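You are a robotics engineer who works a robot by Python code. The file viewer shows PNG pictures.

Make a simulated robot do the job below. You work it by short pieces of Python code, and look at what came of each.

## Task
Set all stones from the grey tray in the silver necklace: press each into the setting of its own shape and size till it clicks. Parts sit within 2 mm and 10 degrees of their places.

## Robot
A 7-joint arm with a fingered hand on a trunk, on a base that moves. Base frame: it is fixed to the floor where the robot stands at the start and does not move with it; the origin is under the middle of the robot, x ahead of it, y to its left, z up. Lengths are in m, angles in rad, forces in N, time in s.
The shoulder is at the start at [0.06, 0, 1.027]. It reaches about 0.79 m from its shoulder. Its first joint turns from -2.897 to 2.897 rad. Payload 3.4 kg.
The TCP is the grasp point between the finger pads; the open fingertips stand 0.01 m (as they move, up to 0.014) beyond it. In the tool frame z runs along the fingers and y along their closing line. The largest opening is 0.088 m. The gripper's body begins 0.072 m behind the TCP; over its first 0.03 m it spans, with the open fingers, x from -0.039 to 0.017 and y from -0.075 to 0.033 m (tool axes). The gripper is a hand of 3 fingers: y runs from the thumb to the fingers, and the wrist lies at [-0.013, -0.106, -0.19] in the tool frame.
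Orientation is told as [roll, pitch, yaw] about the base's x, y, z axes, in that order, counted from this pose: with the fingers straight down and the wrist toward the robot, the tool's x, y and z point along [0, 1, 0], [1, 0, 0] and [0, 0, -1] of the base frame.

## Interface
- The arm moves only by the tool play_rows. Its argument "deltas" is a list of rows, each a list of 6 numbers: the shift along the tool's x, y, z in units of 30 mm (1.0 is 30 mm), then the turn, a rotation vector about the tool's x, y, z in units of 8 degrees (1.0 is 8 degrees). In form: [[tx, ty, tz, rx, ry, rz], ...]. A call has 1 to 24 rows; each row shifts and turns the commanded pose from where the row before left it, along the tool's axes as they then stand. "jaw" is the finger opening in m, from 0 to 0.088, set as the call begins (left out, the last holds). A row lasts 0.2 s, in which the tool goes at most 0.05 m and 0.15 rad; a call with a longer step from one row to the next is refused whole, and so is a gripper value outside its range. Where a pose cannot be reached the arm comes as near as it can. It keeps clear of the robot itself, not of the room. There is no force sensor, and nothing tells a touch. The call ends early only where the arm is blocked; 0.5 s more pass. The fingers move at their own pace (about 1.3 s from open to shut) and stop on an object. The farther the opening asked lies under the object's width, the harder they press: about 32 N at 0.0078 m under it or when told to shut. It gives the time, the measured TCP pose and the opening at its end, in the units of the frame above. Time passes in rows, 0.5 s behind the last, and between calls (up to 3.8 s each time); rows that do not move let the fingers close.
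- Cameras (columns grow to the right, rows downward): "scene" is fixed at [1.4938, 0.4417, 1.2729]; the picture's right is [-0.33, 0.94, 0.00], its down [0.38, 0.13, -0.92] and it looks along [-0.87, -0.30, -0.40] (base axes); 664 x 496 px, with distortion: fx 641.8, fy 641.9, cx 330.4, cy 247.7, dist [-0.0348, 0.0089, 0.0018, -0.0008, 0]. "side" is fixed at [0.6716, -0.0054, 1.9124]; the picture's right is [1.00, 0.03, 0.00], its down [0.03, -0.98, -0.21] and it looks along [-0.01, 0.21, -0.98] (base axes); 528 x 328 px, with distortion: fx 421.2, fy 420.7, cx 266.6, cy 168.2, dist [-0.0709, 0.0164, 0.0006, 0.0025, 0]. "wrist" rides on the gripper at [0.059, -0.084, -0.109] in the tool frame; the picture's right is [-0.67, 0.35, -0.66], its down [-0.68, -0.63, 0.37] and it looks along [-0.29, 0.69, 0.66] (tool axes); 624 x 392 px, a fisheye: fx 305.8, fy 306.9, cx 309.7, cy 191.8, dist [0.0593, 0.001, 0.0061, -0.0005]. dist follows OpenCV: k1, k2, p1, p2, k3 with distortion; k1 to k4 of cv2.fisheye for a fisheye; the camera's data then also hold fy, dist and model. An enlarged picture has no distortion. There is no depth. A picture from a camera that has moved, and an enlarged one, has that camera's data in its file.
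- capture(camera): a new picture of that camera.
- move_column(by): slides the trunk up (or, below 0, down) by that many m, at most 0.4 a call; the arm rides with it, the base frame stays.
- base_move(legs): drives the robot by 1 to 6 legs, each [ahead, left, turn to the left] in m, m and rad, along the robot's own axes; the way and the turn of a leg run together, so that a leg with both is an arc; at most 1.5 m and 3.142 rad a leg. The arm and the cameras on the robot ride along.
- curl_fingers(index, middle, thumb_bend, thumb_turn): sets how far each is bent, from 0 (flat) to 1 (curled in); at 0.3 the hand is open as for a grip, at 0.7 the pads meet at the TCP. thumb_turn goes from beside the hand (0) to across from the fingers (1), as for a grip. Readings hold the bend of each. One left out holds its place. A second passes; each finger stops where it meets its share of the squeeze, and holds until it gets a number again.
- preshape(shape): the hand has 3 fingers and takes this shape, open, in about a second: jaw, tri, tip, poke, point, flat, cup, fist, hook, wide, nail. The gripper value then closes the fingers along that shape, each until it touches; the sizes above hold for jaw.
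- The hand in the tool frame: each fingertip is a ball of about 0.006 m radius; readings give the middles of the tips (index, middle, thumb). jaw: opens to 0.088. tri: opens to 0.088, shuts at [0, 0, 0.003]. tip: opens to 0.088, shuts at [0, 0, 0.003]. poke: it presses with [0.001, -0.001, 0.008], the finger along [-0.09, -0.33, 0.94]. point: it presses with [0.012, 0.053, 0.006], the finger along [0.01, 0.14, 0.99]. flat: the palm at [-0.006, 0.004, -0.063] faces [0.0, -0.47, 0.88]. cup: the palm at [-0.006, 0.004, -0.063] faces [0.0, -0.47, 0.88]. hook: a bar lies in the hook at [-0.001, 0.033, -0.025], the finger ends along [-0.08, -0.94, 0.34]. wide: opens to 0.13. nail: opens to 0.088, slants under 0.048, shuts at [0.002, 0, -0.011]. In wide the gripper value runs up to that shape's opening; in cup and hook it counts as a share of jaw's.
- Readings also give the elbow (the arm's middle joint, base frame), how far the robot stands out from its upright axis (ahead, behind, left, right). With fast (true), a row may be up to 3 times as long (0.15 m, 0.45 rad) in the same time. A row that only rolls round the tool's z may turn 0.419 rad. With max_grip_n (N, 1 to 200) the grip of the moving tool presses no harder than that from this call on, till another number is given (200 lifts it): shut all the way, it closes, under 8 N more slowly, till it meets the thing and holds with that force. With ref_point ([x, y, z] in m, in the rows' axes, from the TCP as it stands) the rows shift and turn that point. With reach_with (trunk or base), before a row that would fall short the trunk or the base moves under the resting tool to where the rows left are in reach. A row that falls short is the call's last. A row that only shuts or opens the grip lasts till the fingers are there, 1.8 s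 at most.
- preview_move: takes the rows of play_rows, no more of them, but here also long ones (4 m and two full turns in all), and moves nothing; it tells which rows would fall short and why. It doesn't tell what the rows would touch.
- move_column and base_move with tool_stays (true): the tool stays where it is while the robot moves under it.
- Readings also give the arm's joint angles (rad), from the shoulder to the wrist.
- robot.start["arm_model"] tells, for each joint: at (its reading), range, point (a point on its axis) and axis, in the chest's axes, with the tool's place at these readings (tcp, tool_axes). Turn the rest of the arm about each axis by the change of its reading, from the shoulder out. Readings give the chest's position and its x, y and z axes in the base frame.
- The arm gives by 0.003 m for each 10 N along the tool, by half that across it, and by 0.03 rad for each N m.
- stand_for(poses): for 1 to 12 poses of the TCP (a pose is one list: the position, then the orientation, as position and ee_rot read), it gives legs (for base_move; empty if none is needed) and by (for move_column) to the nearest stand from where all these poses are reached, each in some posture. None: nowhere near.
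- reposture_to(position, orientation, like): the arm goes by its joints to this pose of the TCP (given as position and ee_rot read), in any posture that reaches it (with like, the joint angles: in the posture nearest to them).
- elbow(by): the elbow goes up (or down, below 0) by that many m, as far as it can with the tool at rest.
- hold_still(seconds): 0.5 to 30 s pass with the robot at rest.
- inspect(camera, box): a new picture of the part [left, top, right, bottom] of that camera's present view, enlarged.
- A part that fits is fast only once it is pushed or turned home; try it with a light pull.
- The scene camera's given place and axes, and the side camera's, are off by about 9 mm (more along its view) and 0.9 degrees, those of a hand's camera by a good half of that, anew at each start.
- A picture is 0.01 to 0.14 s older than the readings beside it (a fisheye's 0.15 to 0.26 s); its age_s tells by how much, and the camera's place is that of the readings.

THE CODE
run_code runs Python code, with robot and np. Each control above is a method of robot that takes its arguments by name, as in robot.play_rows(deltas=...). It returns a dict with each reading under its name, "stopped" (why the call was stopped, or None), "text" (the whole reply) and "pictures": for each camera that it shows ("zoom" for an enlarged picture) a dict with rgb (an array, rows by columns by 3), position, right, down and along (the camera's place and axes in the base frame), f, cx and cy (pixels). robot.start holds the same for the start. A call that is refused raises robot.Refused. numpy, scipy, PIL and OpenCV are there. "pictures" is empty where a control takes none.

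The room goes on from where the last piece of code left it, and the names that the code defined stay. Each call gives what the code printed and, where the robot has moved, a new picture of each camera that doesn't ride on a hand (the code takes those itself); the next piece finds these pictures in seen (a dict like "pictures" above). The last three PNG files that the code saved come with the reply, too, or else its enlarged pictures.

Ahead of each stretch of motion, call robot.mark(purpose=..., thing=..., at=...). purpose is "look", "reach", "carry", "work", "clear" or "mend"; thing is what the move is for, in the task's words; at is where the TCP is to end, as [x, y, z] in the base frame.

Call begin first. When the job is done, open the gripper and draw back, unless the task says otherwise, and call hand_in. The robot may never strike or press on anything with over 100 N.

Request:
begin()

```text
The code runs in /workdir/runs/start0.
time_s: 0.0
position: [0.3283, -0.2325, 1.0359]
ee_rot: [0.0, 0.0, 0.001]
finger_gap: 0.0876
shape: jaw
bend: [0.3, 0.3, 0.3, 0.97]
fingertips: [[0.0047, 0.049, 0.0017], [-0.0088, 0.0495, 0.0036], [0.0007, -0.0499, 0.0009]]
joint angles: [-0.173, -0.354, -0.979, 2.056, 0.234, 0.852, -0.96]
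elbow: [-0.008, -0.0423, 1.2783]
trunk travel left (down, up): [-0.5, 0.09]
robot x, y, heading: [0.0005, 0.0003, -0.003]
stands out: [0.393, 0.245, 0.238, 0.298]
chest position: [0.0004, -0.0002, 1.0267]
chest axes: [[1.0, 0.0, 0.0008], [0.0, 1.0, -0.0002], [-0.0008, 0.0002, 1.0]]
at 0 s; pictures: scene, side
```

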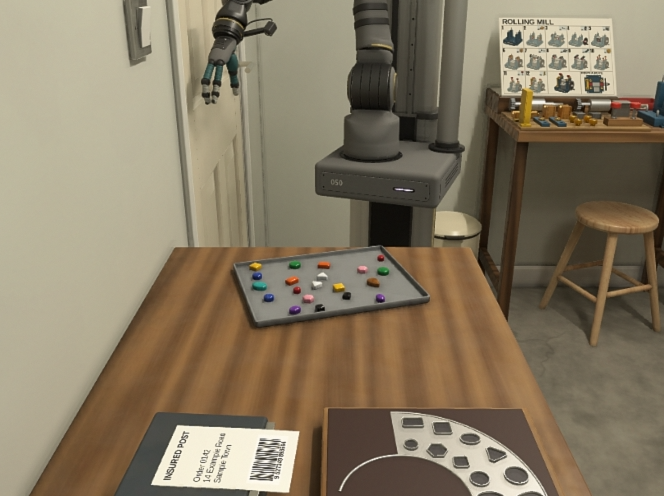

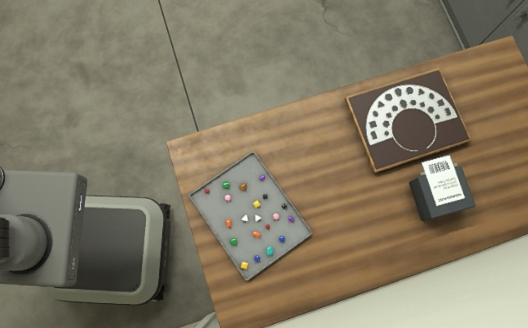

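```python
import json, os
from PIL import Image
print(robot.start.keys())
print(robot.start['text'] if 'text' in robot.start else '')
print(robot.start['arm_model'])
for k,v in robot.start['pictures'].items():
    print(k,{a:b for a,b in v.items() if a!='rgb'})
r=robot.inspect(camera='side',box=[180,145,320,285]); 
print({a:b for a,b in r['pictures']['zoom'].items() if a!='rgb'}, r['pictures']['zoom']['rgb'].shape)
Image.fromarray(r['pictures']['zoom']['rgb']).save('a.png')
r=robot.inspect(camera='side',box=[340,55,480,180]); Image.fromarray(r['pictures']['zoom']['rgb']).save('b.png')
r=robot.inspect(camera='scene',box=[225,235,440,335]); Image.fromarray(r['pictures']['zoom']['rgb']).save('c.png')
```

```text
dict_keys(['stopped', 'text', 'time_s', 'position', 'ee_rot', 'finger_gap', 'shape', 'bend', 'fingertips', 'joint angles', 'elbow', 'trunk travel left (down, up)', 'robot x, y, heading', 'stands out', 'chest position', 'chest axes', 'pictures', 'arm_model'])
time_s: 0.0
position: [0.3283, -0.2325, 1.0359]
ee_rot: [0.0, 0.0, 0.001]
finger_gap: 0.0876
shape: jaw
bend: [0.3, 0.3, 0.3, 0.97]
fingertips: [[0.0047, 0.049, 0.0017], [-0.0088, 0.0495, 0.0036], [0.0007, -0.0499, 0.0009]]
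joint angles: [-0.173, -0.354, -0.979, 2.056, 0.234, 0.852, -0.96]
elbow: [-0.008, -0.0423, 1.2783]
trunk travel left (down, up): [-0.5, 0.09]
robot x, y, heading: [0.0005, 0.0003, -0.003]
stands out: [0.393, 0.245, 0.238, 0.298]
chest position: [0.0004, -0.0002, 1.0267]
chest axes: [[1.0, 0.0, 0.0008], [0.0, 1.0, -0.0002], [-0.0008, 0.0002, 1.0]]
{'at': [-0.17296, -0.35413, -0.97878, 2.05652, 0.23422, 0.85155, -0.95993], 'range': [[-2.86234, 2.86234], [-1.46608, 2.05949], [-2.56563, 2.56563], [0.03491, 2.56563], [-2.86234, 2.86234], [-2.00713, 2.00713], [-3.00197, 3.00197]], 'point': [[0.0607, -0.0002, -0.1532], [0.0608, -0.0002, 0.0003], [0.0342, -0.0049, 0.0736], [-0.0054, -0.0407, 0.2512], [0.0685, -0.1153, 0.2561], [0.2251, -0.2453, 0.1996], [0.2672, -0.2452, 0.1437]], 'axis': [[-0.0008, 0.0002, -1.0], [-0.1721, 0.9851, 0.0003], [-0.3408, -0.0598, 0.9382], [0.671, 0.6836, 0.2873], [0.7415, -0.6154, -0.2675], [0.654, 0.5738, 0.4929], [0.6012, 0.0012, -0.7991]], 'slides': [False, False, False, False, False, False, False], 'tcp': [0.3309, -0.2323, 0.0097], 'tool_axes': [[-0.001, 1.0, 0.0007], [1.0, 0.001, -0.0008], [-0.0008, 0.0007, -1.0]]}
scene {'position': array([1.4938, 0.4417, 1.2729]), 'right': array([-0.332 ,  0.9433,  0.    ]), 'down': array([ 0.3756,  0.1322, -0.9173]), 'along': array([-0.8653, -0.3046, -0.3982]), 'f': 641.8, 'cx': 330.4, 'cy': 247.7, 'fy': 641.9, 'dist': array([-0.0348,  0.0089,  0.0018, -0.0008,  0.    ]), 'model': 'radial', 'age_s': 0.014}
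wrist {'position': array([ 0.2454, -0.1731,  1.145 ]), 'right': array([ 0.3482, -0.6705,  0.6552]), 'down': array([-0.6286, -0.6854, -0.3674]), 'along': array([ 0.6955, -0.2839, -0.6602]), 'f': 305.8, 'cx': 309.7, 'cy': 191.8, 'fy': 306.9, 'dist': array([ 0.0593,  0.001 ,  0.0061, -0.0005]), 'model': 'fisheye', 'age_s': 0.232}
side {'position': array([ 0.6716, -0.0054,  1.9124]), 'right': array([0.9996, 0.0296, 0.    ]), 'down': array([ 0.0289, -0.977 , -0.2111]), 'along': array([-0.0062,  0.211 , -0.9775]), 'f': 421.2, 'cx': 266.6, 'cy': 168.2, 'fy': 420.7, 'dist': array([-0.0709,  0.0164,  0.0006,  0.0025,  0.    ]), 'model': 'radial', 'age_s': 0.028}
{'position': array([ 0.6716, -0.0054,  1.9124]), 'right': array([0.9996, 0.0296, 0.    ]), 'down': array([ 0.0289, -0.977 , -0.2111]), 'along': array([-0.0062,  0.211 , -0.9775]), 'f': 978.9, 'cx': 303.3, 'cy': 54.2, 'age_s': 0.028} (328, 528, 3)
at 0 s; pictures: a.png, b.png, c.png
```

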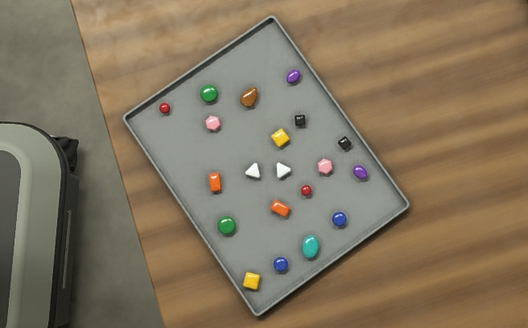

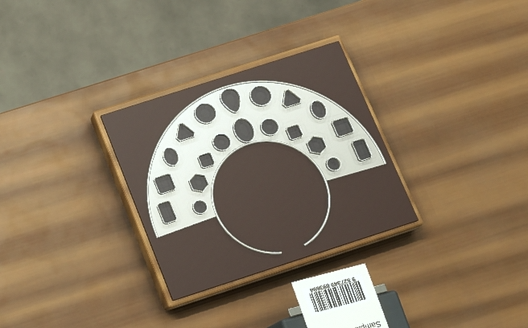

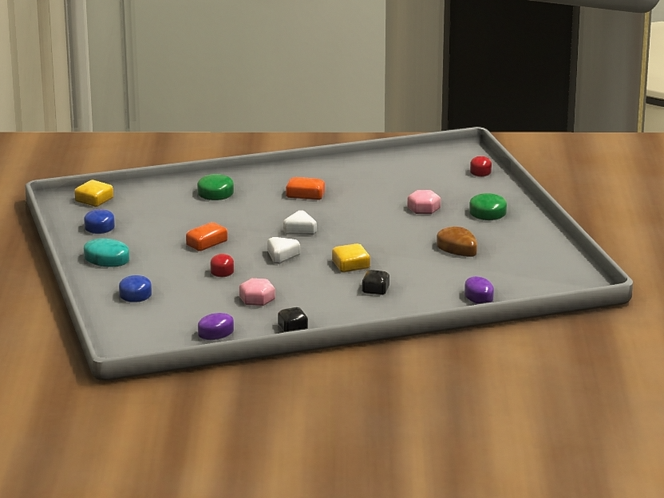

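```python
import cv2, pickle
def save(p,name,scale=1):
    im=p['rgb'] if isinstance(p,dict) else p
    if scale!=1: im=cv2.resize(im,None,fx=scale,fy=scale,interpolation=cv2.INTER_CUBIC)
    Image.fromarray(im).save(name)
def zoom(cam,box):
    return robot.inspect(camera=cam,box=list(box))['pictures']['zoom']
def ray(p,uv):
    uv=np.atleast_2d(np.array(uv,float))
    K=np.array([[p['f'],0,p['cx']],[0,p.get('fy',p['f']),p['cy']],[0,0,1.]])
    if 'dist' in p and p.get('model')=='fisheye':
        n=cv2.fisheye.undistortPoints(uv.reshape(-1,1,2),K,np.array(p['dist'],float)).reshape(-1,2)
    elif 'dist' in p:
        n=cv2.undistortPoints(uv.reshape(-1,1,2),K,np.array(p['dist'],float)).reshape(-1,2)
    else:
        n=(uv-[p['cx'],p['cy']])/[K[0,0],K[1,1]]
    d=n[:,:1]*p['right']+n[:,1:]*p['down']+p['along']
    return d/np.linalg.norm(d,axis=1,keepdims=True)
def onz(p,uv,z):
    d=ray(p,uv); t=(z-p['position'][2])/d[:,2]
    return p['position']+d*t[:,None]
def proj(p,X):
    X=np.atleast_2d(np.array(X,float))-p['position']
    c=np.stack([X@p['right'],X@p['down'],X@p['along']],1)
    K=np.array([[p['f'],0,p['cx']],[0,p.get('fy',p['f']),p['cy']],[0,0,1.]])
    if 'dist' in p and p.get('model')=='fisheye':
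        return cv2.fisheye.projectPoints(c.reshape(-1,1,3),np.zeros(3),np.zeros(3),K,np.array(p['dist'],float))[0].reshape(-1,2)
    if 'dist' in p:
        return cv2.projectPoints(c.reshape(-1,1,3),np.zeros(3),np.zeros(3),K,np.array(p['dist'],float))[0].reshape(-1,2)
    return c[:,:2]/c[:,2:]*[K[0,0],K[1,1]]+[p['cx'],p['cy']]
def tri(obs):
    A=np.zeros((3,3));b=np.zeros(3)
    L=[]
    for p,uv in obs:
        d=ray(p,uv)[0];M=np.eye(3)-np.outer(d,d);A+=M;b+=M@p['position'];L.append((M,p['position']))
    X=np.linalg.solve(A,b)
    return X,[float(np.linalg.norm(M@(X-o))) for M,o in L]
np.set_printoptions(precision=4,suppress=True,linewidth=160)
S0=robot.start['pictures']['side'];C0=robot.start['pictures']['scene']
z1=zoom('side',[360,78,466,144]);save(z1,'a.png',2)
z2=zoom('scene',[370,400,560,496]);save(z2,'b.png',2)
z3=zoom('side',[190,150,320,285]);
print(tri([(S0,[167,142]),(C0,[469,248])]))
print(tri([(S0,[255,153]),(C0,[431,297])]))
print(tri([(S0,[189.5,194.5]),(C0,[382,247])]))
print(tri([(S0,[246,279]),(C0,[233.5,264])]))
print(tri([(S0,[312,235]),(C0,[256,323])]))
print(tri([(S0,[346,97]),(C0,[523,409])]))
print(tri([(S0,[375,172]),(C0,[324,408])]))
save(robot.start['pictures']['wrist'],'c.png',2)
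```

```text
(array([0.3837, 0.3125, 0.7962]), [0.010854274593909847, 0.010854274593909731])
(array([0.6283, 0.2863, 0.8112]), [0.013113310342612046, 0.013113310342612])
(array([0.4582, 0.1655, 0.8084]), [0.010553213136365815, 0.010553213136365832])
(array([ 0.6168, -0.0505,  0.8123]), [0.008047523997296073, 0.008047523997296002])
(array([0.7827, 0.068 , 0.8103]), [0.010438564824141967, 0.010438564824142038])
(array([0.8763, 0.4447, 0.8229]), [0.007047265002506819, 0.00704726500250663])
(array([0.9487, 0.2345, 0.8245]), [0.007387436204440625, 0.007387436204440647])
at 0 s; pictures: a.png, b.png, c.png
```

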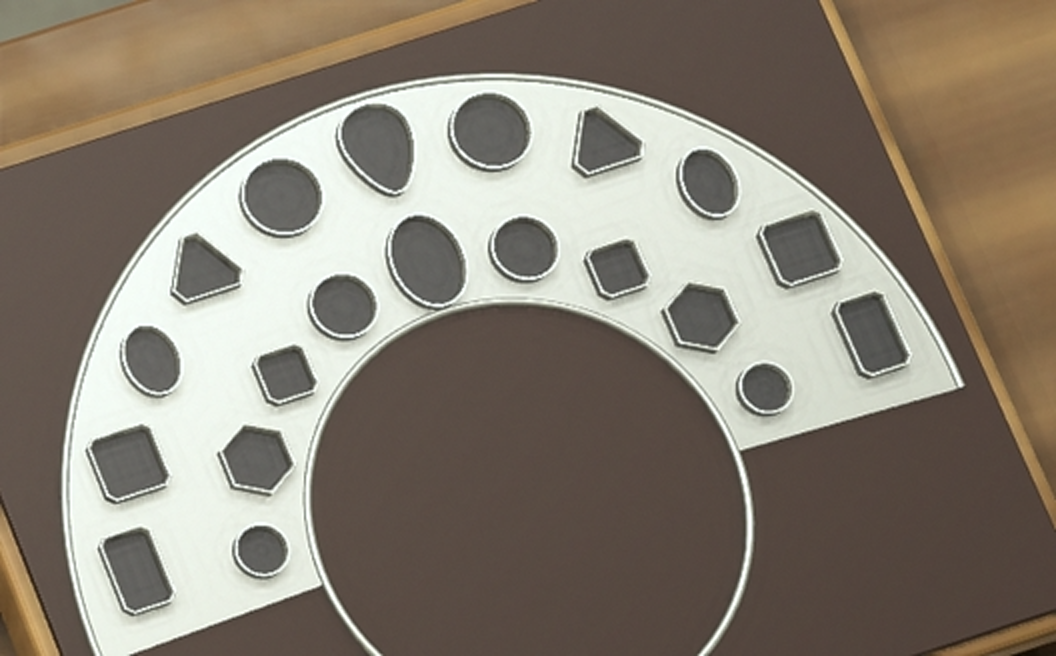

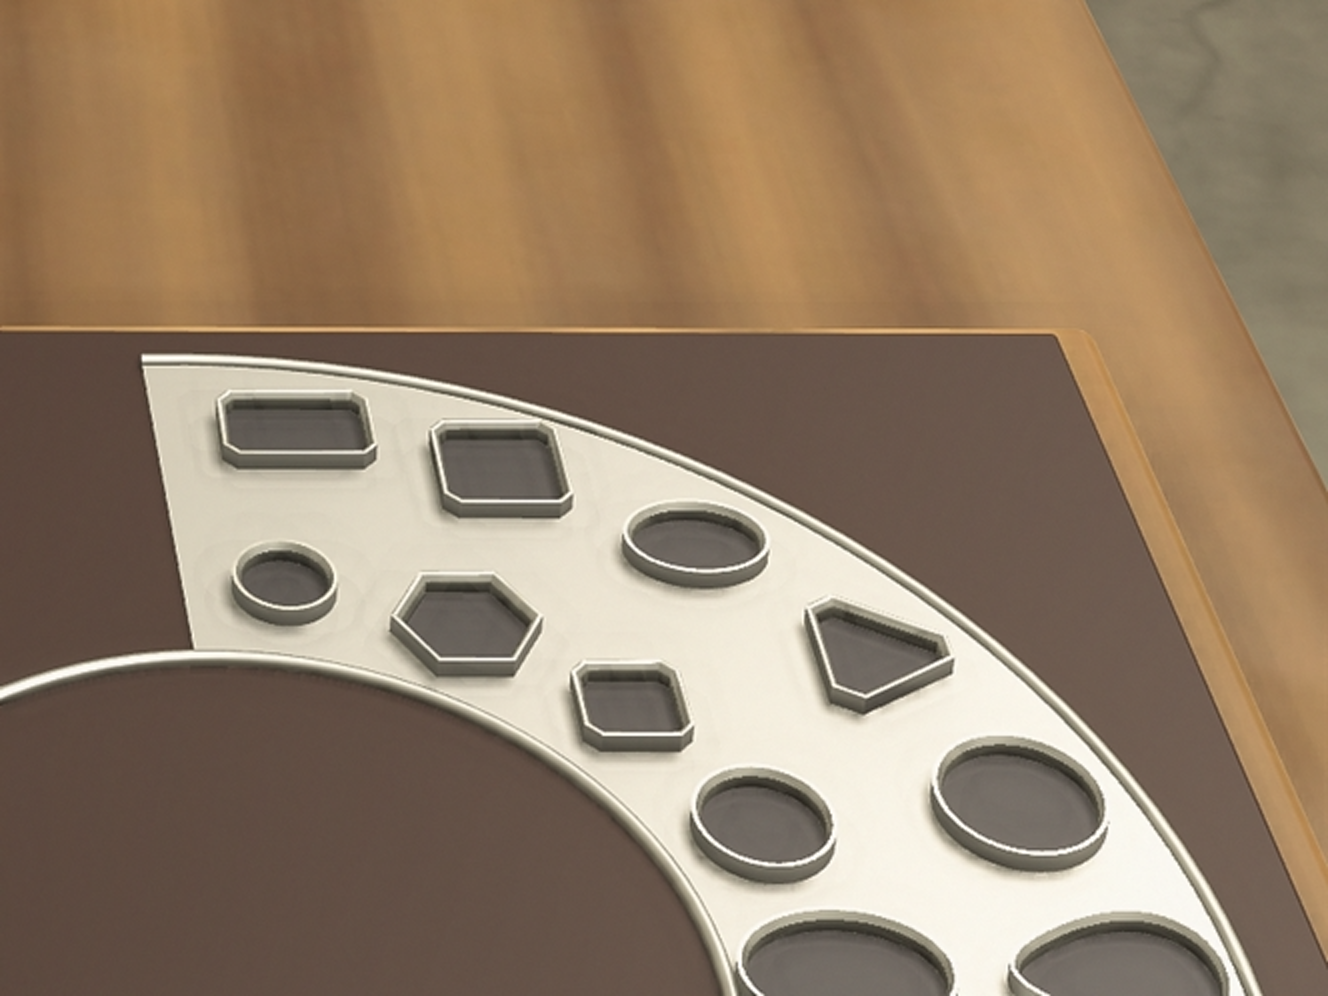

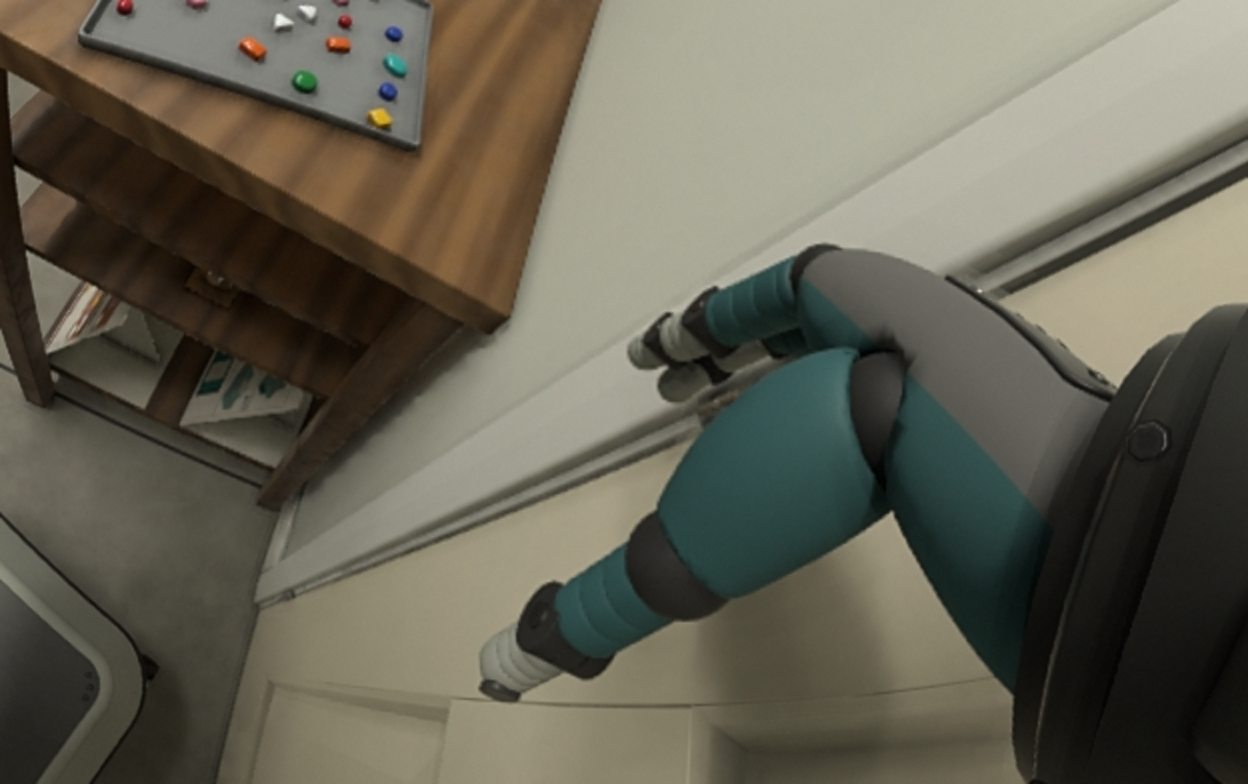

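```python
za=zoom('scene',[240,252,350,325]);save(za,'a.png',2)
zb=zoom('scene',[300,248,410,321]);save(zb,'b.png',2)
zc=zoom('scene',[430,150,664,400]);save(zc,'c.png',1.5)
print('stool feet',onz(C0,[[596,346],[538,298],[660,335],[612,290]],0))
print('bench legs',onz(C0,[[506,322],[484,262]],0))
print('bin',onz(C0,[[455,215]],0.4), onz(C0,[[455,215]],0.3))
print('cabinet',onz(S0,[[462,47],[440,0],[528,20]],0))
print('table',onz(S0,[[167,142],[513,36],[220,327],[527,235]],0.80))
print('base',onz(S0,[[165,205],[165,295]],0.3),onz(S0,[[85,175],[80,285]],0.85))
print('table scene',onz(C0,[[469,248],[174,248],[590,494],[38,494]],0.80))
```

```text
stool feet [[-0.7388  0.6987  0.    ]
 [-1.061   0.4748  0.    ]
 [-0.9032  0.9347  0.    ]
 [-1.2456  0.7778  0.    ]]
bench legs [[-0.8093  0.3652  0.    ]
 [-1.3544  0.2126  0.    ]]
bin [[-0.8644  0.124   0.4   ]] [[-1.1345  0.0877  0.3   ]]
cabinet [[1.626  1.0638 0.    ]
 [1.5328 1.3304 0.    ]
 [1.9921 1.2374 0.    ]]
table [[ 0.388   0.3005  0.8   ]
 [ 1.3862  0.6607  0.8   ]
 [ 0.5587 -0.179   0.8   ]
 [ 1.3648  0.0727  0.8   ]]
base [[ 0.2728  0.1854  0.3   ]
 [ 0.2976 -0.1508  0.3   ]] [[ 0.1909  0.1918  0.85  ]
 [ 0.2097 -0.0866  0.85  ]]
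table scene [[ 0.382   0.3226  0.8   ]
 [ 0.5633 -0.1928  0.8   ]
 [ 0.9564  0.5246  0.8   ]
 [ 1.1373  0.0102  0.8   ]]
at 0 s; pictures: a.png, b.png, c.png
```

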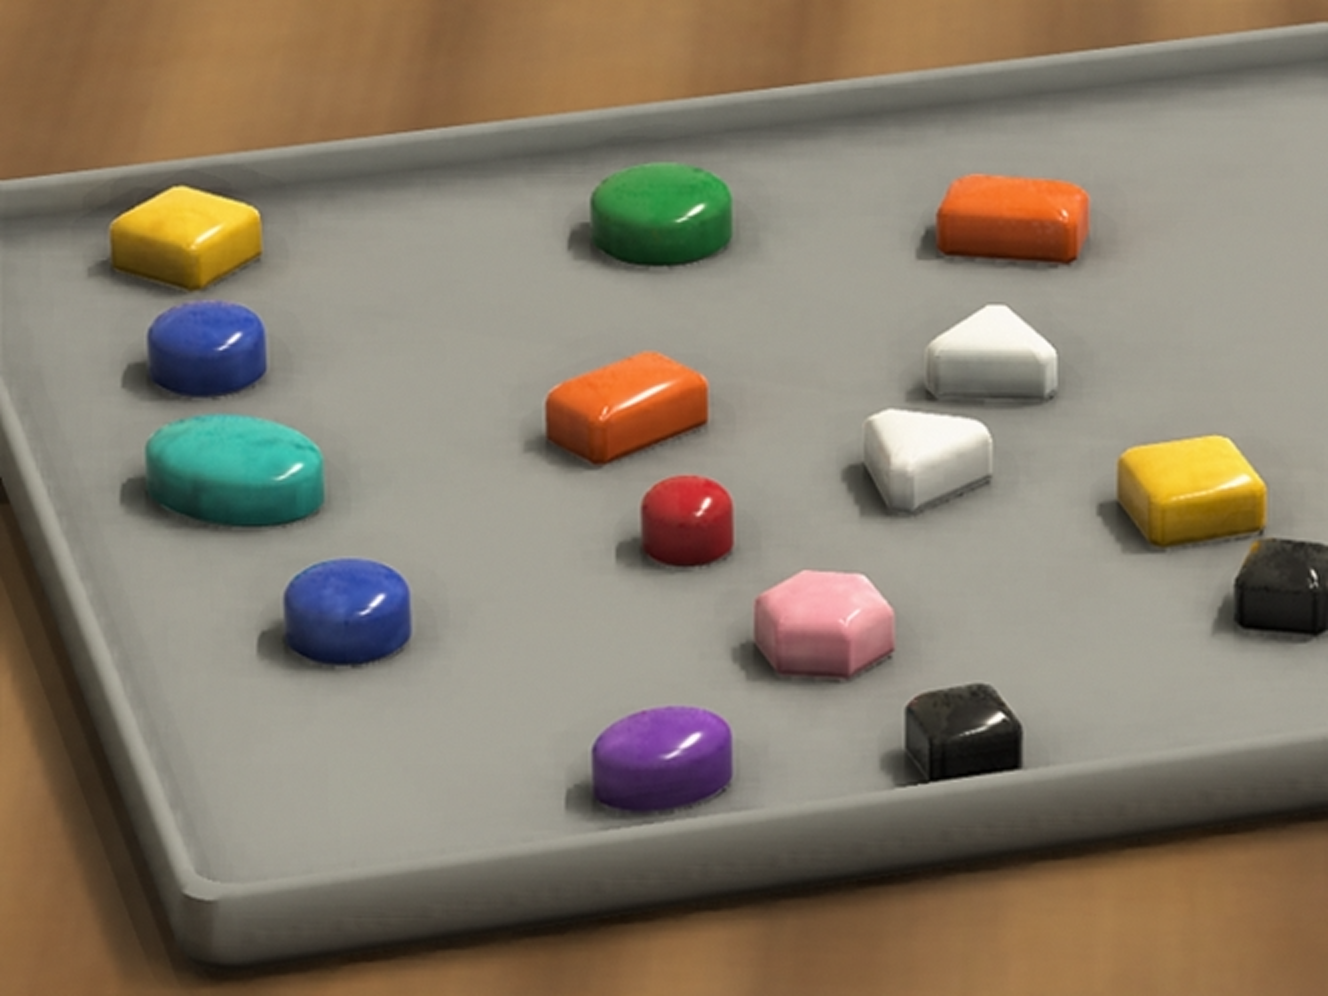

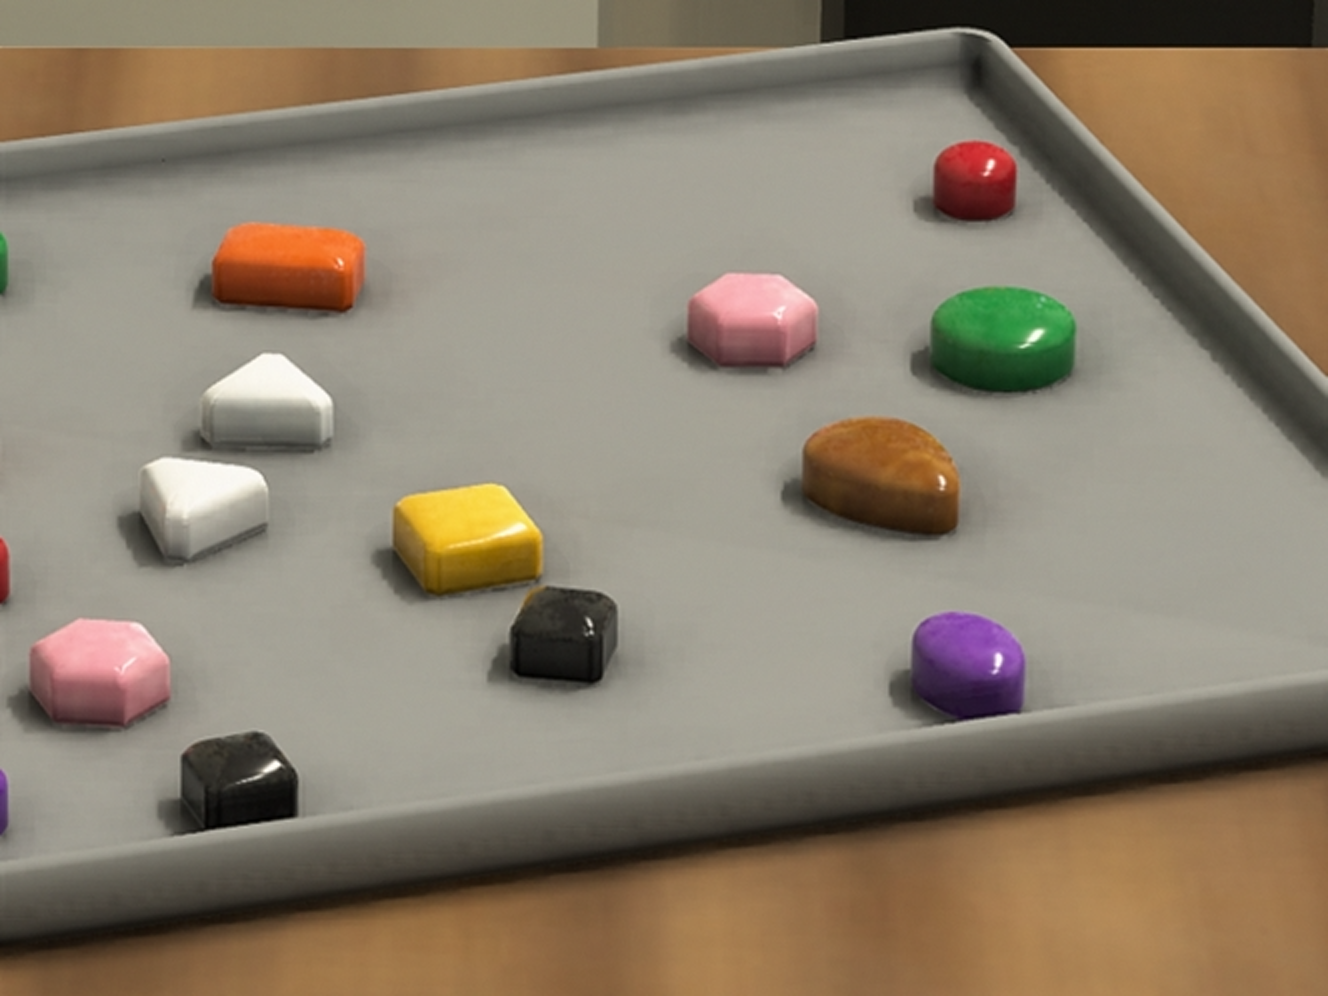

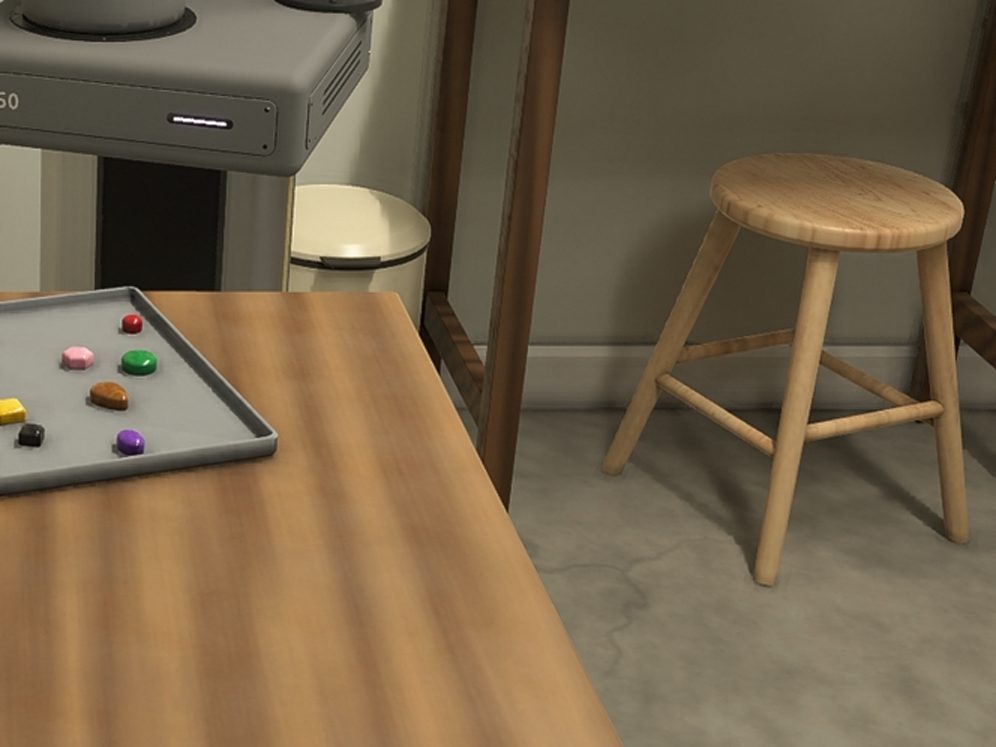

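```python
from scipy.optimize import least_squares
from scipy.spatial.transform import Rotation as Rot
W0=robot.start['pictures']['wrist']
zs=zoom('side',[180,145,320,285]); zc=zoom('scene',[225,235,440,335])
zh=zoom('scene',[170,30,280,112]); save(zh,'a.png',1.5)
print({a:b for a,b in zh.items() if a!='rgb'})
zb=zoom('side',[60,180,200,320]); save(zb,'b.png',2)
print({a:b for a,b in zb.items() if a!='rgb'})
zw=zoom('wrist',[0,220,160,392]); save(zw,'c.png',1.5)
print({a:b for a,b in zw.items() if a!='rgb'})
R0=np.array([[0,1,0],[1,0,0],[0,0,-1.]]).T
def Rof(e): return Rot.from_euler('xyz',e).as_matrix()@R0
s=robot.start
tips=np.array(s['position'])+np.array(s['fingertips'])@Rof(s['ee_rot']).T
print(tips, proj(zh,tips)*1.5)
```

```text
{'position': array([1.4938, 0.4417, 1.2729]), 'right': array([-0.332 ,  0.9433,  0.    ]), 'down': array([ 0.3756,  0.1322, -0.9173]), 'along': array([-0.8653, -0.3046, -0.3982]), 'f': 3834.8, 'cx': 965.0, 'cy': 1310.8, 'age_s': 0.014}
{'position': array([ 0.6716, -0.0054,  1.9124]), 'right': array([0.9996, 0.0296, 0.    ]), 'down': array([ 0.0289, -0.977 , -0.2111]), 'along': array([-0.0062,  0.211 , -0.9775]), 'f': 958.4, 'cx': 582.1, 'cy': -27.1, 'age_s': 0.028}
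{'position': array([ 0.2454, -0.1731,  1.145 ]), 'right': array([ 0.3482, -0.6705,  0.6552]), 'down': array([-0.6286, -0.6854, -0.3674]), 'along': array([ 0.6955, -0.2839, -0.6602]), 'f': 533.5, 'cx': 904.1, 'cy': -5.6, 'age_s': 0.232}
[[ 0.3773 -0.2278  1.0342]
 [ 0.3778 -0.2413  1.0323]
 [ 0.2784 -0.2318  1.035 ]] [[261.6021 652.5904]
 [207.2635 657.853 ]
 [460.7832 573.1485]]
at 0 s; pictures: a.png, b.png, c.png
```

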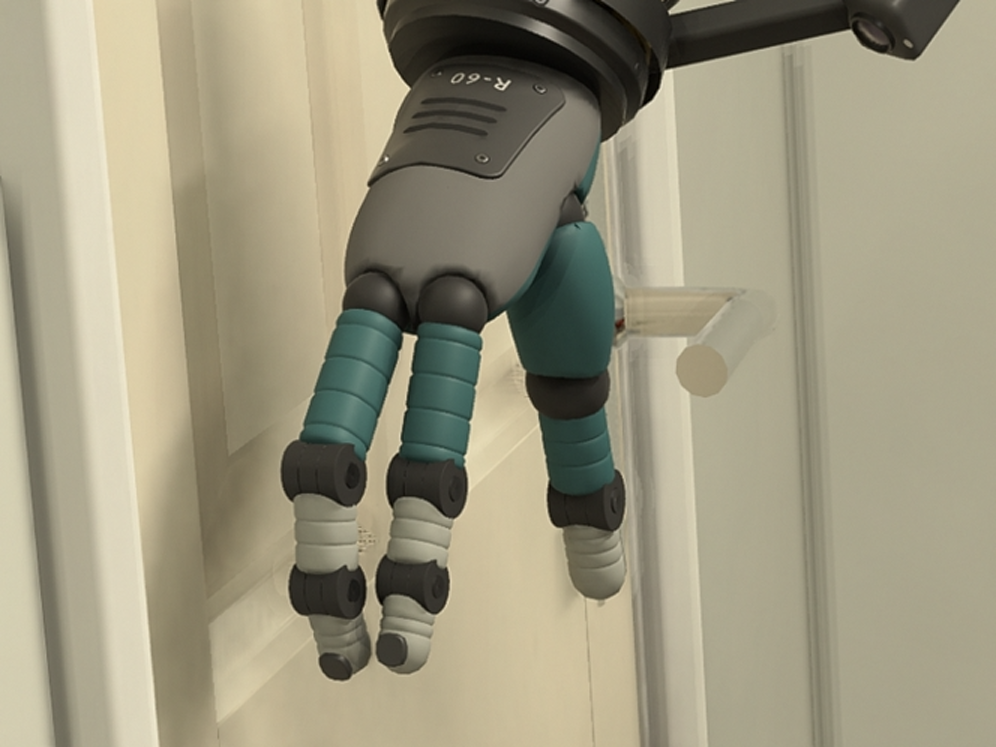

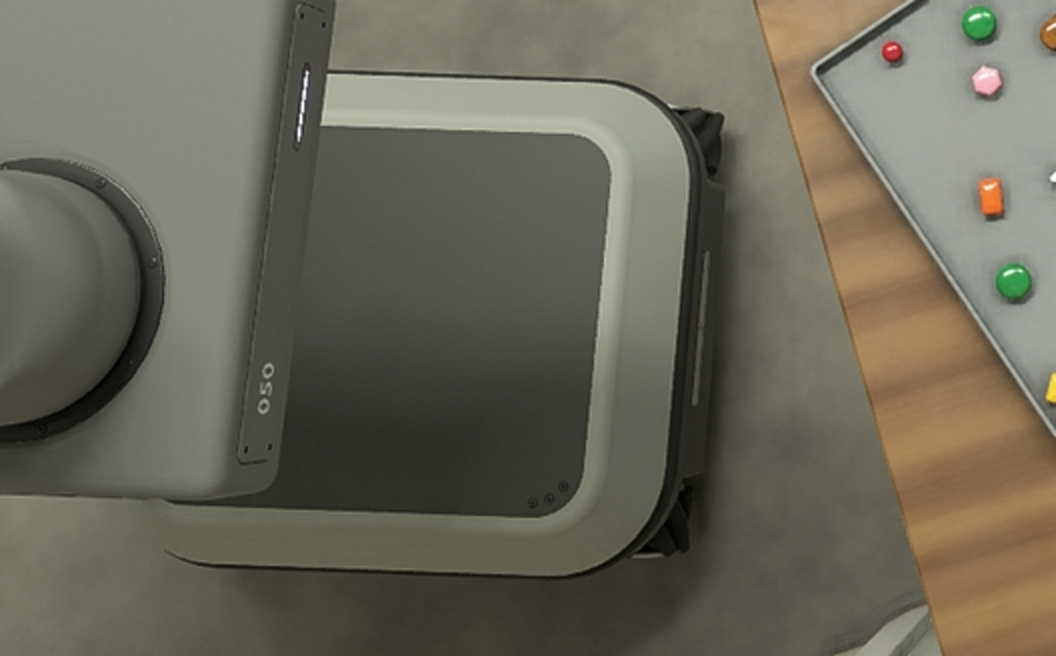

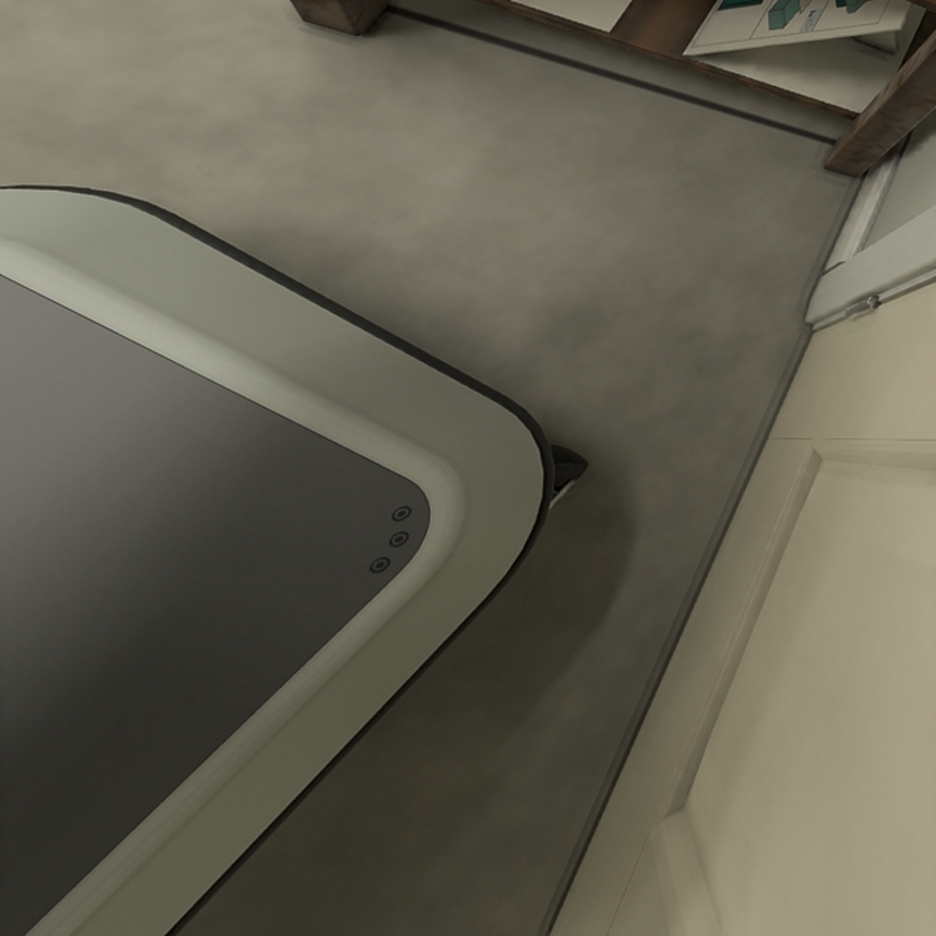

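```python
names='red1 green1 brown purple1 pink1 black1 yellow1 black2 orange1 white1 white2 pink2 purple2 red2 orange2 blue1 green2 teal blue2 yellow2'.split()
ps=[(165,108),(209,93),(249,97),(293,77),(213,123),(300,120),(281,138),(345,143),(215,182),(253,171),(283,170),(325,166),(360,172),(306,190),(281,208),(339,219),(226,225),(310,246),(281,264),(251,281)]
pc=[(481,165),(488,206),(457,240),(479,289),(424,201),(376,281),(351,257),(293,319),(306,188),(300,222),(283,248),(257,291),(216,325),(222,265),(207,236),(135,288),(215,186),(106,252),(99,221),(94,192)]
pw=dict(red1=(125,6),orange1=(252,48),white1=(283,22),white2=(307,12),red2=(345,21),orange2=(339,45),blue1=(394,34),green2=(305,81),teal=(396,66),blue2=(388,92),yellow2=(379,118))
def adj(p,x):
    q=dict(p); R=Rot.from_rotvec(x[3:6]).as_matrix()
    q['position']=p['position']+x[:3]
    for k in('right','down','along'): q[k]=R@p[k]
    return q
obs=[]
for i,n in enumerate(names):
    obs+=[(n,0,zs,ps[i],1.0),(n,1,zc,pc[i],1.5)]
    if n in pw: obs.append((n,2,W0,(np.array(pw[n])+.5)/2-.5,0.7))
obs+=[('tc1',0,S0,(167,142),1),('tc1',1,C0,(469,248),1),('tc2',1,C0,(174,248),1),('tc2',2,W0,(255,158),1)]
obs+=[('bm',0,zb,(549/2,498/2),1),('bm',2,zw,(399/1.5,539/1.5),1)]
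obs+=[('bc1',0,S0,(346,97),1.5),('bc1',1,C0,(523,409),1.5),('bc2',0,S0,(375,172),1.5),('bc2',1,C0,(324,408),1.5)]
pts={}
for n in set(o[0] for o in obs): pts[n]=tri([(o[2],o[3]) for o in obs if o[0]==n])[0]
pn=sorted(pts)
tipobs=[(403,648),(344,655),(597,573)]
def res(x):
    cam=x[:18].reshape(3,6); P=dict(zip(pn,x[18:].reshape(-1,3))); r=[]
    for n,c,p,uv,sg in obs: r+=list((proj(adj(p,cam[c]),P[n])[0]-uv)/sg)
    r+=list(((proj(adj(zh,cam[1]),tips)*1.5-tipobs)/8).ravel())
    zm=np.mean([P[n][2] for n in names]); r+=[(P[n][2]-zm)/0.001 for n in names]
    r+=[(P['tc1'][2]-P['tc2'][2])/0.001,(P['bc1'][2]-P['bc2'][2])/0.001,(P['tc1'][2]-zm+0.008)/0.003]
    for c,k in enumerate([1,1,.55]): r+=list(cam[c,:3]/(0.007*k))+list(cam[c,3:]/(0.011*k))
    return np.array(r)
sol=least_squares(res,np.r_[np.zeros(18),np.array([pts[n] for n in pn]).ravel()])
camx=sol.x[:18].reshape(3,6);P=dict(zip(pn,sol.x[18:].reshape(-1,3)))
print(camx,sol.cost)
for n in pn: print(n,P[n])
zt=P['tc1'][2]
print('table',onz(adj(S0,camx[0]),[[167,142],[513,36],[220,327],[527,235]],zt))
print('basefront',onz(adj(zb,camx[0]),np.array([[700,175],[680,490],[600,80],[570,577]])/2,P['bm'][2]-0.04),onz(adj(zb,camx[0]),np.array([[724,118],[690,545]])/2,0.06))
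print('leg',onz(adj(zw,camx[2]),np.array([[358,36],[303,22]])/1.5,0))
```

```text
[[-0.0008  0.0024  0.0021 -0.0051 -0.0039  0.0054]
 [ 0.0013 -0.0045 -0.0071 -0.0041  0.0037  0.0192]
 [ 0.0004 -0.0008  0.0034  0.0041 -0.0005 -0.0039]] 8.132610546845779
bc1 [0.8792 0.4332 0.8244]
bc2 [0.9538 0.2262 0.8244]
black1 [0.6656 0.1529 0.8106]
black2 [0.7172 0.1286 0.8108]
blue1 [0.7132 0.0434 0.8104]
blue2 [ 0.6503 -0.008   0.8101]
bm [ 0.1655 -0.1435  0.2424]
brown [0.6067 0.1771 0.8103]
green1 [0.5608 0.1804 0.8101]
green2 [0.5881 0.0323 0.8103]
orange1 [0.5729 0.0798 0.8101]
orange2 [0.6477 0.0532 0.8103]
pink1 [0.5672 0.1461 0.8103]
pink2 [0.6958 0.1014 0.8105]
purple1 [0.6557 0.203  0.8104]
purple2 [0.7351 0.0963 0.8107]
red1 [0.5112 0.1615 0.8102]
red2 [0.6755 0.074  0.8105]
tc1 [0.3904 0.2956 0.8005]
tc2 [ 0.5776 -0.2147  0.8004]
teal [0.6821 0.0121 0.8102]
white1 [0.6158 0.0931 0.8109]
white2 [0.6481 0.096  0.8107]
yellow1 [0.6448 0.132  0.8105]
yellow2 [ 0.6184 -0.0267  0.8104]
table [[ 0.3902  0.2954  0.8005]
 [ 1.3868  0.6619  0.8005]
 [ 0.563  -0.1832  0.8005]
 [ 1.3704  0.0735  0.8005]]
basefront [[ 0.2593  0.1344  0.2024]
 [ 0.265  -0.1358  0.2024]
 [ 0.1624  0.2161  0.2024]
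 [ 0.1776 -0.2104  0.2024]] [[ 0.2436  0.2016  0.06  ]
 [ 0.2448 -0.1955  0.06  ]]
leg [[0.4216 0.2251 0.    ]
 [0.4077 0.2587 0.    ]]
at 0 s; pictures: none, as the robot has not moved
```

```python
AM=robot.start['arm_model']
q0=np.array(AM['at']);PT=np.array(AM['point']);AX=np.array(AM['axis']);AX/=np.linalg.norm(AX,axis=1,keepdims=True);RG=np.array(AM['range'])
def fk(q,full=False):
    R=np.eye(3);t=np.zeros(3);ax=[];pp=[]
    for i in range(7):
        ax.append(R@AX[i]);pp.append(R@PT[i]+t)
        Ri=Rot.from_rotvec(AX[i]*(q[i]-q0[i])).as_matrix()
        t=R@(PT[i]-Ri@PT[i])+t;R=R@Ri
    p=R@np.array(AM['tcp'])+t;Rt=R@np.array(AM['tool_axes']).T
    return (p,Rt,np.array(ax),np.array(pp)) if full else (p,Rt)
def ik(p,R,q,it=80):
    q=np.array(q,float)
    for _ in range(it):
        pc_,Rc,ax,pp=fk(q,True)
        e=np.r_[p-pc_,0.2*Rot.from_matrix(R@Rc.T).as_rotvec()]
        if np.linalg.norm(e)<2e-4: break
        J=np.vstack([np.cross(ax,pc_-pp).T,0.2*ax.T])
        dq=J.T@np.linalg.solve(J@J.T+1e-4*np.eye(6),e)
        m=np.abs(dq).max()
        if m>0.3:dq*=0.3/m
        q=np.clip(q+dq,RG[:,0]+.03,RG[:,1]-.03)
    return q,np.linalg.norm(e)
sn='rectL sqL ovalL triL greenL drop greenR triR ovalR sqR rectR redL hexL blackL blueL teal blueR blackR hexR redR'.split()
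sp=np.array([(136,570),(128,463),(150,360),(203,273),(281,197),(376,145),(490,131),(604,143),(708,183),(799,249),(871,333),(261,550),(256,459),(285,375),(343,306),(426,261),(523,248),(617,268),(700,317),(764,388)])/2
SET0=dict(zip(sn,onz(adj(z1,camx[0]),sp,0.829)))
for n in sn: print(n,SET0[n])
th=0.352;U=np.array([np.cos(th),np.sin(th)]);V=np.array([-U[1],U[0]])
print('edge v',P['tc1'][:2]@V,'u',P['tc1'][:2]@U)
def yawrange(X,u,v,zc=1.027):
    b=U*u+V*v;h=th-np.pi/2;Rb=Rot.from_euler('z',h).as_matrix()
    p=Rb.T@(X-np.r_[b,zc]);out=''
    az=np.arctan2(p[1],p[0]-.06)
    for d in range(-120,121,15):
        qs=np.array([-az,0.6,-0.3,1.3,0,0.5,-0.5]);
        best=9
        for s in (qs,q0,np.array([-az,0.8,0.8,1.3,0,0.5,0.5])):
            q,e=ik(p,Rof([0,0,np.radians(d)]),s,50)
            if e<1e-3: best=0;break
        out+='#' if best==0 else '.'
    return out,p
ve=P['tc1'][:2]@V
for u in (0.80,0.86):
  print(u)
  for n,X in [(k,P[k]) for k in('yellow2','red1','green2','purple1','blue2')]+[(k,SET0[k]) for k in('rectL','greenL','rectR','redR','ovalR')]:
    print(n,*yawrange(X,u,ve+0.29))
```

```text
rectL [0.9521 0.3266 0.829 ]
sqL [0.9504 0.3574 0.829 ]
ovalL [0.9571 0.3877 0.829 ]
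triL [0.9724 0.414  0.829 ]
greenL [0.9949 0.4374 0.829 ]
drop [1.0221 0.454  0.829 ]
greenR [1.0545 0.4594 0.829 ]
triR [1.0866 0.4569 0.829 ]
ovalR [1.1155 0.446  0.829 ]
sqR [1.1402 0.4272 0.829 ]
rectR [1.1591 0.403  0.829 ]
redL [0.9868 0.3336 0.829 ]
hexL [0.986  0.3599 0.829 ]
blackL [0.9947 0.3847 0.829 ]
blueL [1.0115 0.4056 0.829 ]
teal [1.0352 0.4198 0.829 ]
blueR [1.0626 0.4247 0.829 ]
blackR [1.0888 0.4197 0.829 ]
hexR [1.1114 0.406  0.829 ]
redR [1.1283 0.3858 0.829 ]
edge v 0.14286707485193226 u 0.4683382492124602
0.8
yellow2 ....#####........ [ 0.6712 -0.2287 -0.2166]
red1 ################. [ 0.4575 -0.2645 -0.2168]
green2 .##########...... [ 0.6053 -0.2368 -0.2167]
purple1 ################# [ 0.4684 -0.1145 -0.2166]
blue2 ...#######....... [ 0.6645 -0.1923 -0.2169]
rectL ################# [ 0.4546  0.2063 -0.198 ]
greenL ################# [ 0.3653  0.2847 -0.198 ]
rectR ......########### [ 0.4542  0.427  -0.198 ]
redR .....############ [ 0.4598  0.3921 -0.198 ]
ovalR ....############# [ 0.3988  0.4009 -0.198 ]
0.86
yellow2 .....###......... [ 0.6712 -0.2887 -0.2166]
red1 ##############... [ 0.4575 -0.3245 -0.2168]
green2 ..########....... [ 0.6053 -0.2968 -0.2167]
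purple1 ################# [ 0.4684 -0.1745 -0.2166]
blue2 ....#####........ [ 0.6645 -0.2523 -0.2169]
rectL ################# [ 0.4546  0.1463 -0.198 ]
greenL ################# [ 0.3653  0.2247 -0.198 ]
rectR ....############# [ 0.4542  0.367  -0.198 ]
redR ...############## [ 0.4598  0.3321 -0.198 ]
ovalR .################ [ 0.3988  0.3409 -0.198 ]
at 0 s; pictures: none, as the robot has not moved
```

```python
HEAD=th-np.pi/2
def leg_to(cur,tgt):
    dth=tgt[2]-cur[2];d=np.array(tgt[:2])-cur[:2]
    a=-(cur[2]+dth/2);c,s=np.cos(a),np.sin(a)
    k=1 if abs(dth)<1e-6 else (dth/2)/np.sin(dth/2)
    return [float(k*(c*d[0]-s*d[1])),float(k*(s*d[0]+c*d[1])),float(dth)]
STAND=np.r_[U*0.78+V*(ve+0.283),HEAD]
L=leg_to(np.array([0,0,0.]),[0.47,0.86,HEAD]);print(L,STAND)
robot.mark(purpose='reach',thing='stones in the grey tray (drive to the side of the table)',at=[0.48,0.28,1.036])
r=robot.base_move(legs=[L]);print(r['text'])
w=robot.capture(camera='wrist')['pictures']['wrist'];save(w,'a.png',2)
VIEWS=[(r,w)]
```

```text
[-0.11375644626493354, 1.0372263662880985, -1.2187963267948967] [ 0.5853  0.6687 -1.2188]
time_s: 5.5
position: [0.3659, 0.4707, 1.0361]
ee_rot: [0.0, -0.002, -1.224]
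finger_gap: 0.0877
shape: jaw
bend: [0.3, 0.3, 0.3, 0.97]
fingertips: [[0.0047, 0.049, 0.0017], [-0.0088, 0.0495, 0.0036], [0.0007, -0.0499, 0.0009]]
joint angles: [-0.173, -0.354, -0.979, 2.058, 0.234, 0.85, -0.96]
elbow: [0.4331, 0.8519, 1.2787]
trunk travel left (down, up): [-0.5, 0.09]
robot x, y, heading: [0.4728, 0.8579, -1.227]
stands out: [0.393, 0.268, 0.26, 0.298]
chest position: [0.4747, 0.8604, 1.0268]
chest axes: [[0.339, -0.9408, 0.0007], [0.9408, 0.339, 0.0001], [-0.0003, 0.0006, 1.0]]
cut short: leg 1
at 5 s; pictures: scene, side, a.png
```

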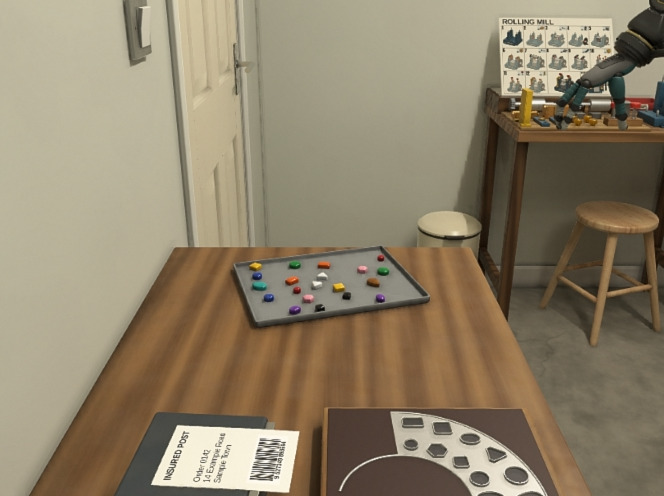

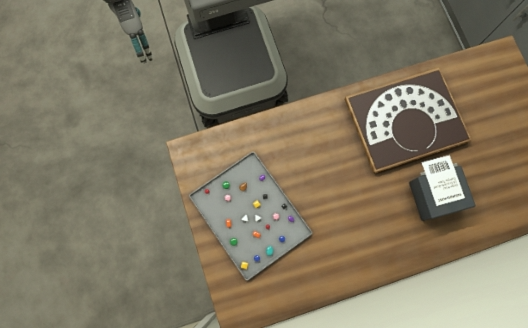

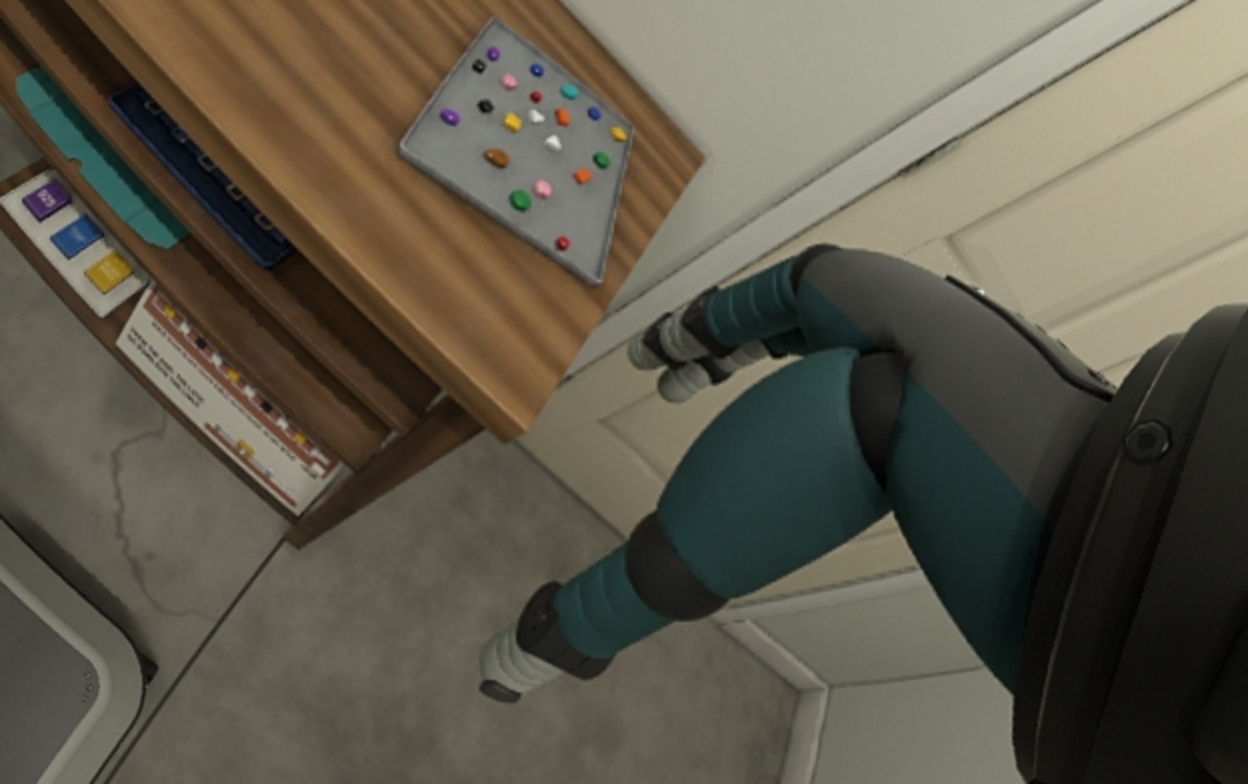

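```python
print(r['stopped'], {k:v for k,v in r.items() if k not in('text','pictures')})
X=onz(w,np.array([[297,548],[285,537]])/2,0);print('leg',X,X[:,:2]@V)
X=onz(w,np.array([[527,428],[110,0]])/2,0.8005);print('edge',X,X[:,:2]@V,X[:,:2]@U)
for z in(0.08,0.12,0.16):
    X=onz(w,np.array([[295,524],[0,222]])/2,z);print('shelf',z,X[:,:2]@V,X[:,:2]@U)
z=zoom('wrist',[0,60,270,300]);save(z,'a.png',2)
```

```text
None {'stopped': None, 'time_s': 5.5, 'position': [0.3659, 0.4707, 1.0361], 'ee_rot': [0.0, -0.002, -1.224], 'finger_gap': 0.0877, 'shape': 'jaw', 'bend': [0.3, 0.3, 0.3, 0.97], 'fingertips': [[0.0047, 0.049, 0.0017], [-0.0088, 0.0495, 0.0036], [0.0007, -0.0499, 0.0009]], 'joint angles': [-0.173, -0.354, -0.979, 2.058, 0.234, 0.85, -0.96], 'elbow': [0.4331, 0.8519, 1.2787], 'trunk travel left (down, up)': [-0.5, 0.09], 'robot x, y, heading': [0.4728, 0.8579, -1.227], 'stands out': [0.393, 0.268, 0.26, 0.298], 'chest position': [0.4747, 0.8604, 1.0268], 'chest axes': [[0.339, -0.9408, 0.0007], [0.9408, 0.339, 0.0001], [-0.0003, 0.0006, 1.0]], 'cut short': 'leg 1'}
leg [[0.4085 0.2499 0.    ]
 [0.4365 0.2588 0.    ]] [0.0938 0.0925]
edge [[0.3884 0.2882 0.8005]
 [0.8144 0.443  0.8005]] [0.1366 0.135 ] [0.4639 0.9172]
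shelf 0.08 [0.085  0.0864] [0.5042 1.2532]
shelf 0.12 [0.0967 0.0981] [0.5066 1.2274]
shelf 0.16 [0.1085 0.1099] [0.509  1.2017]
at 5 s; pictures: a.png
```

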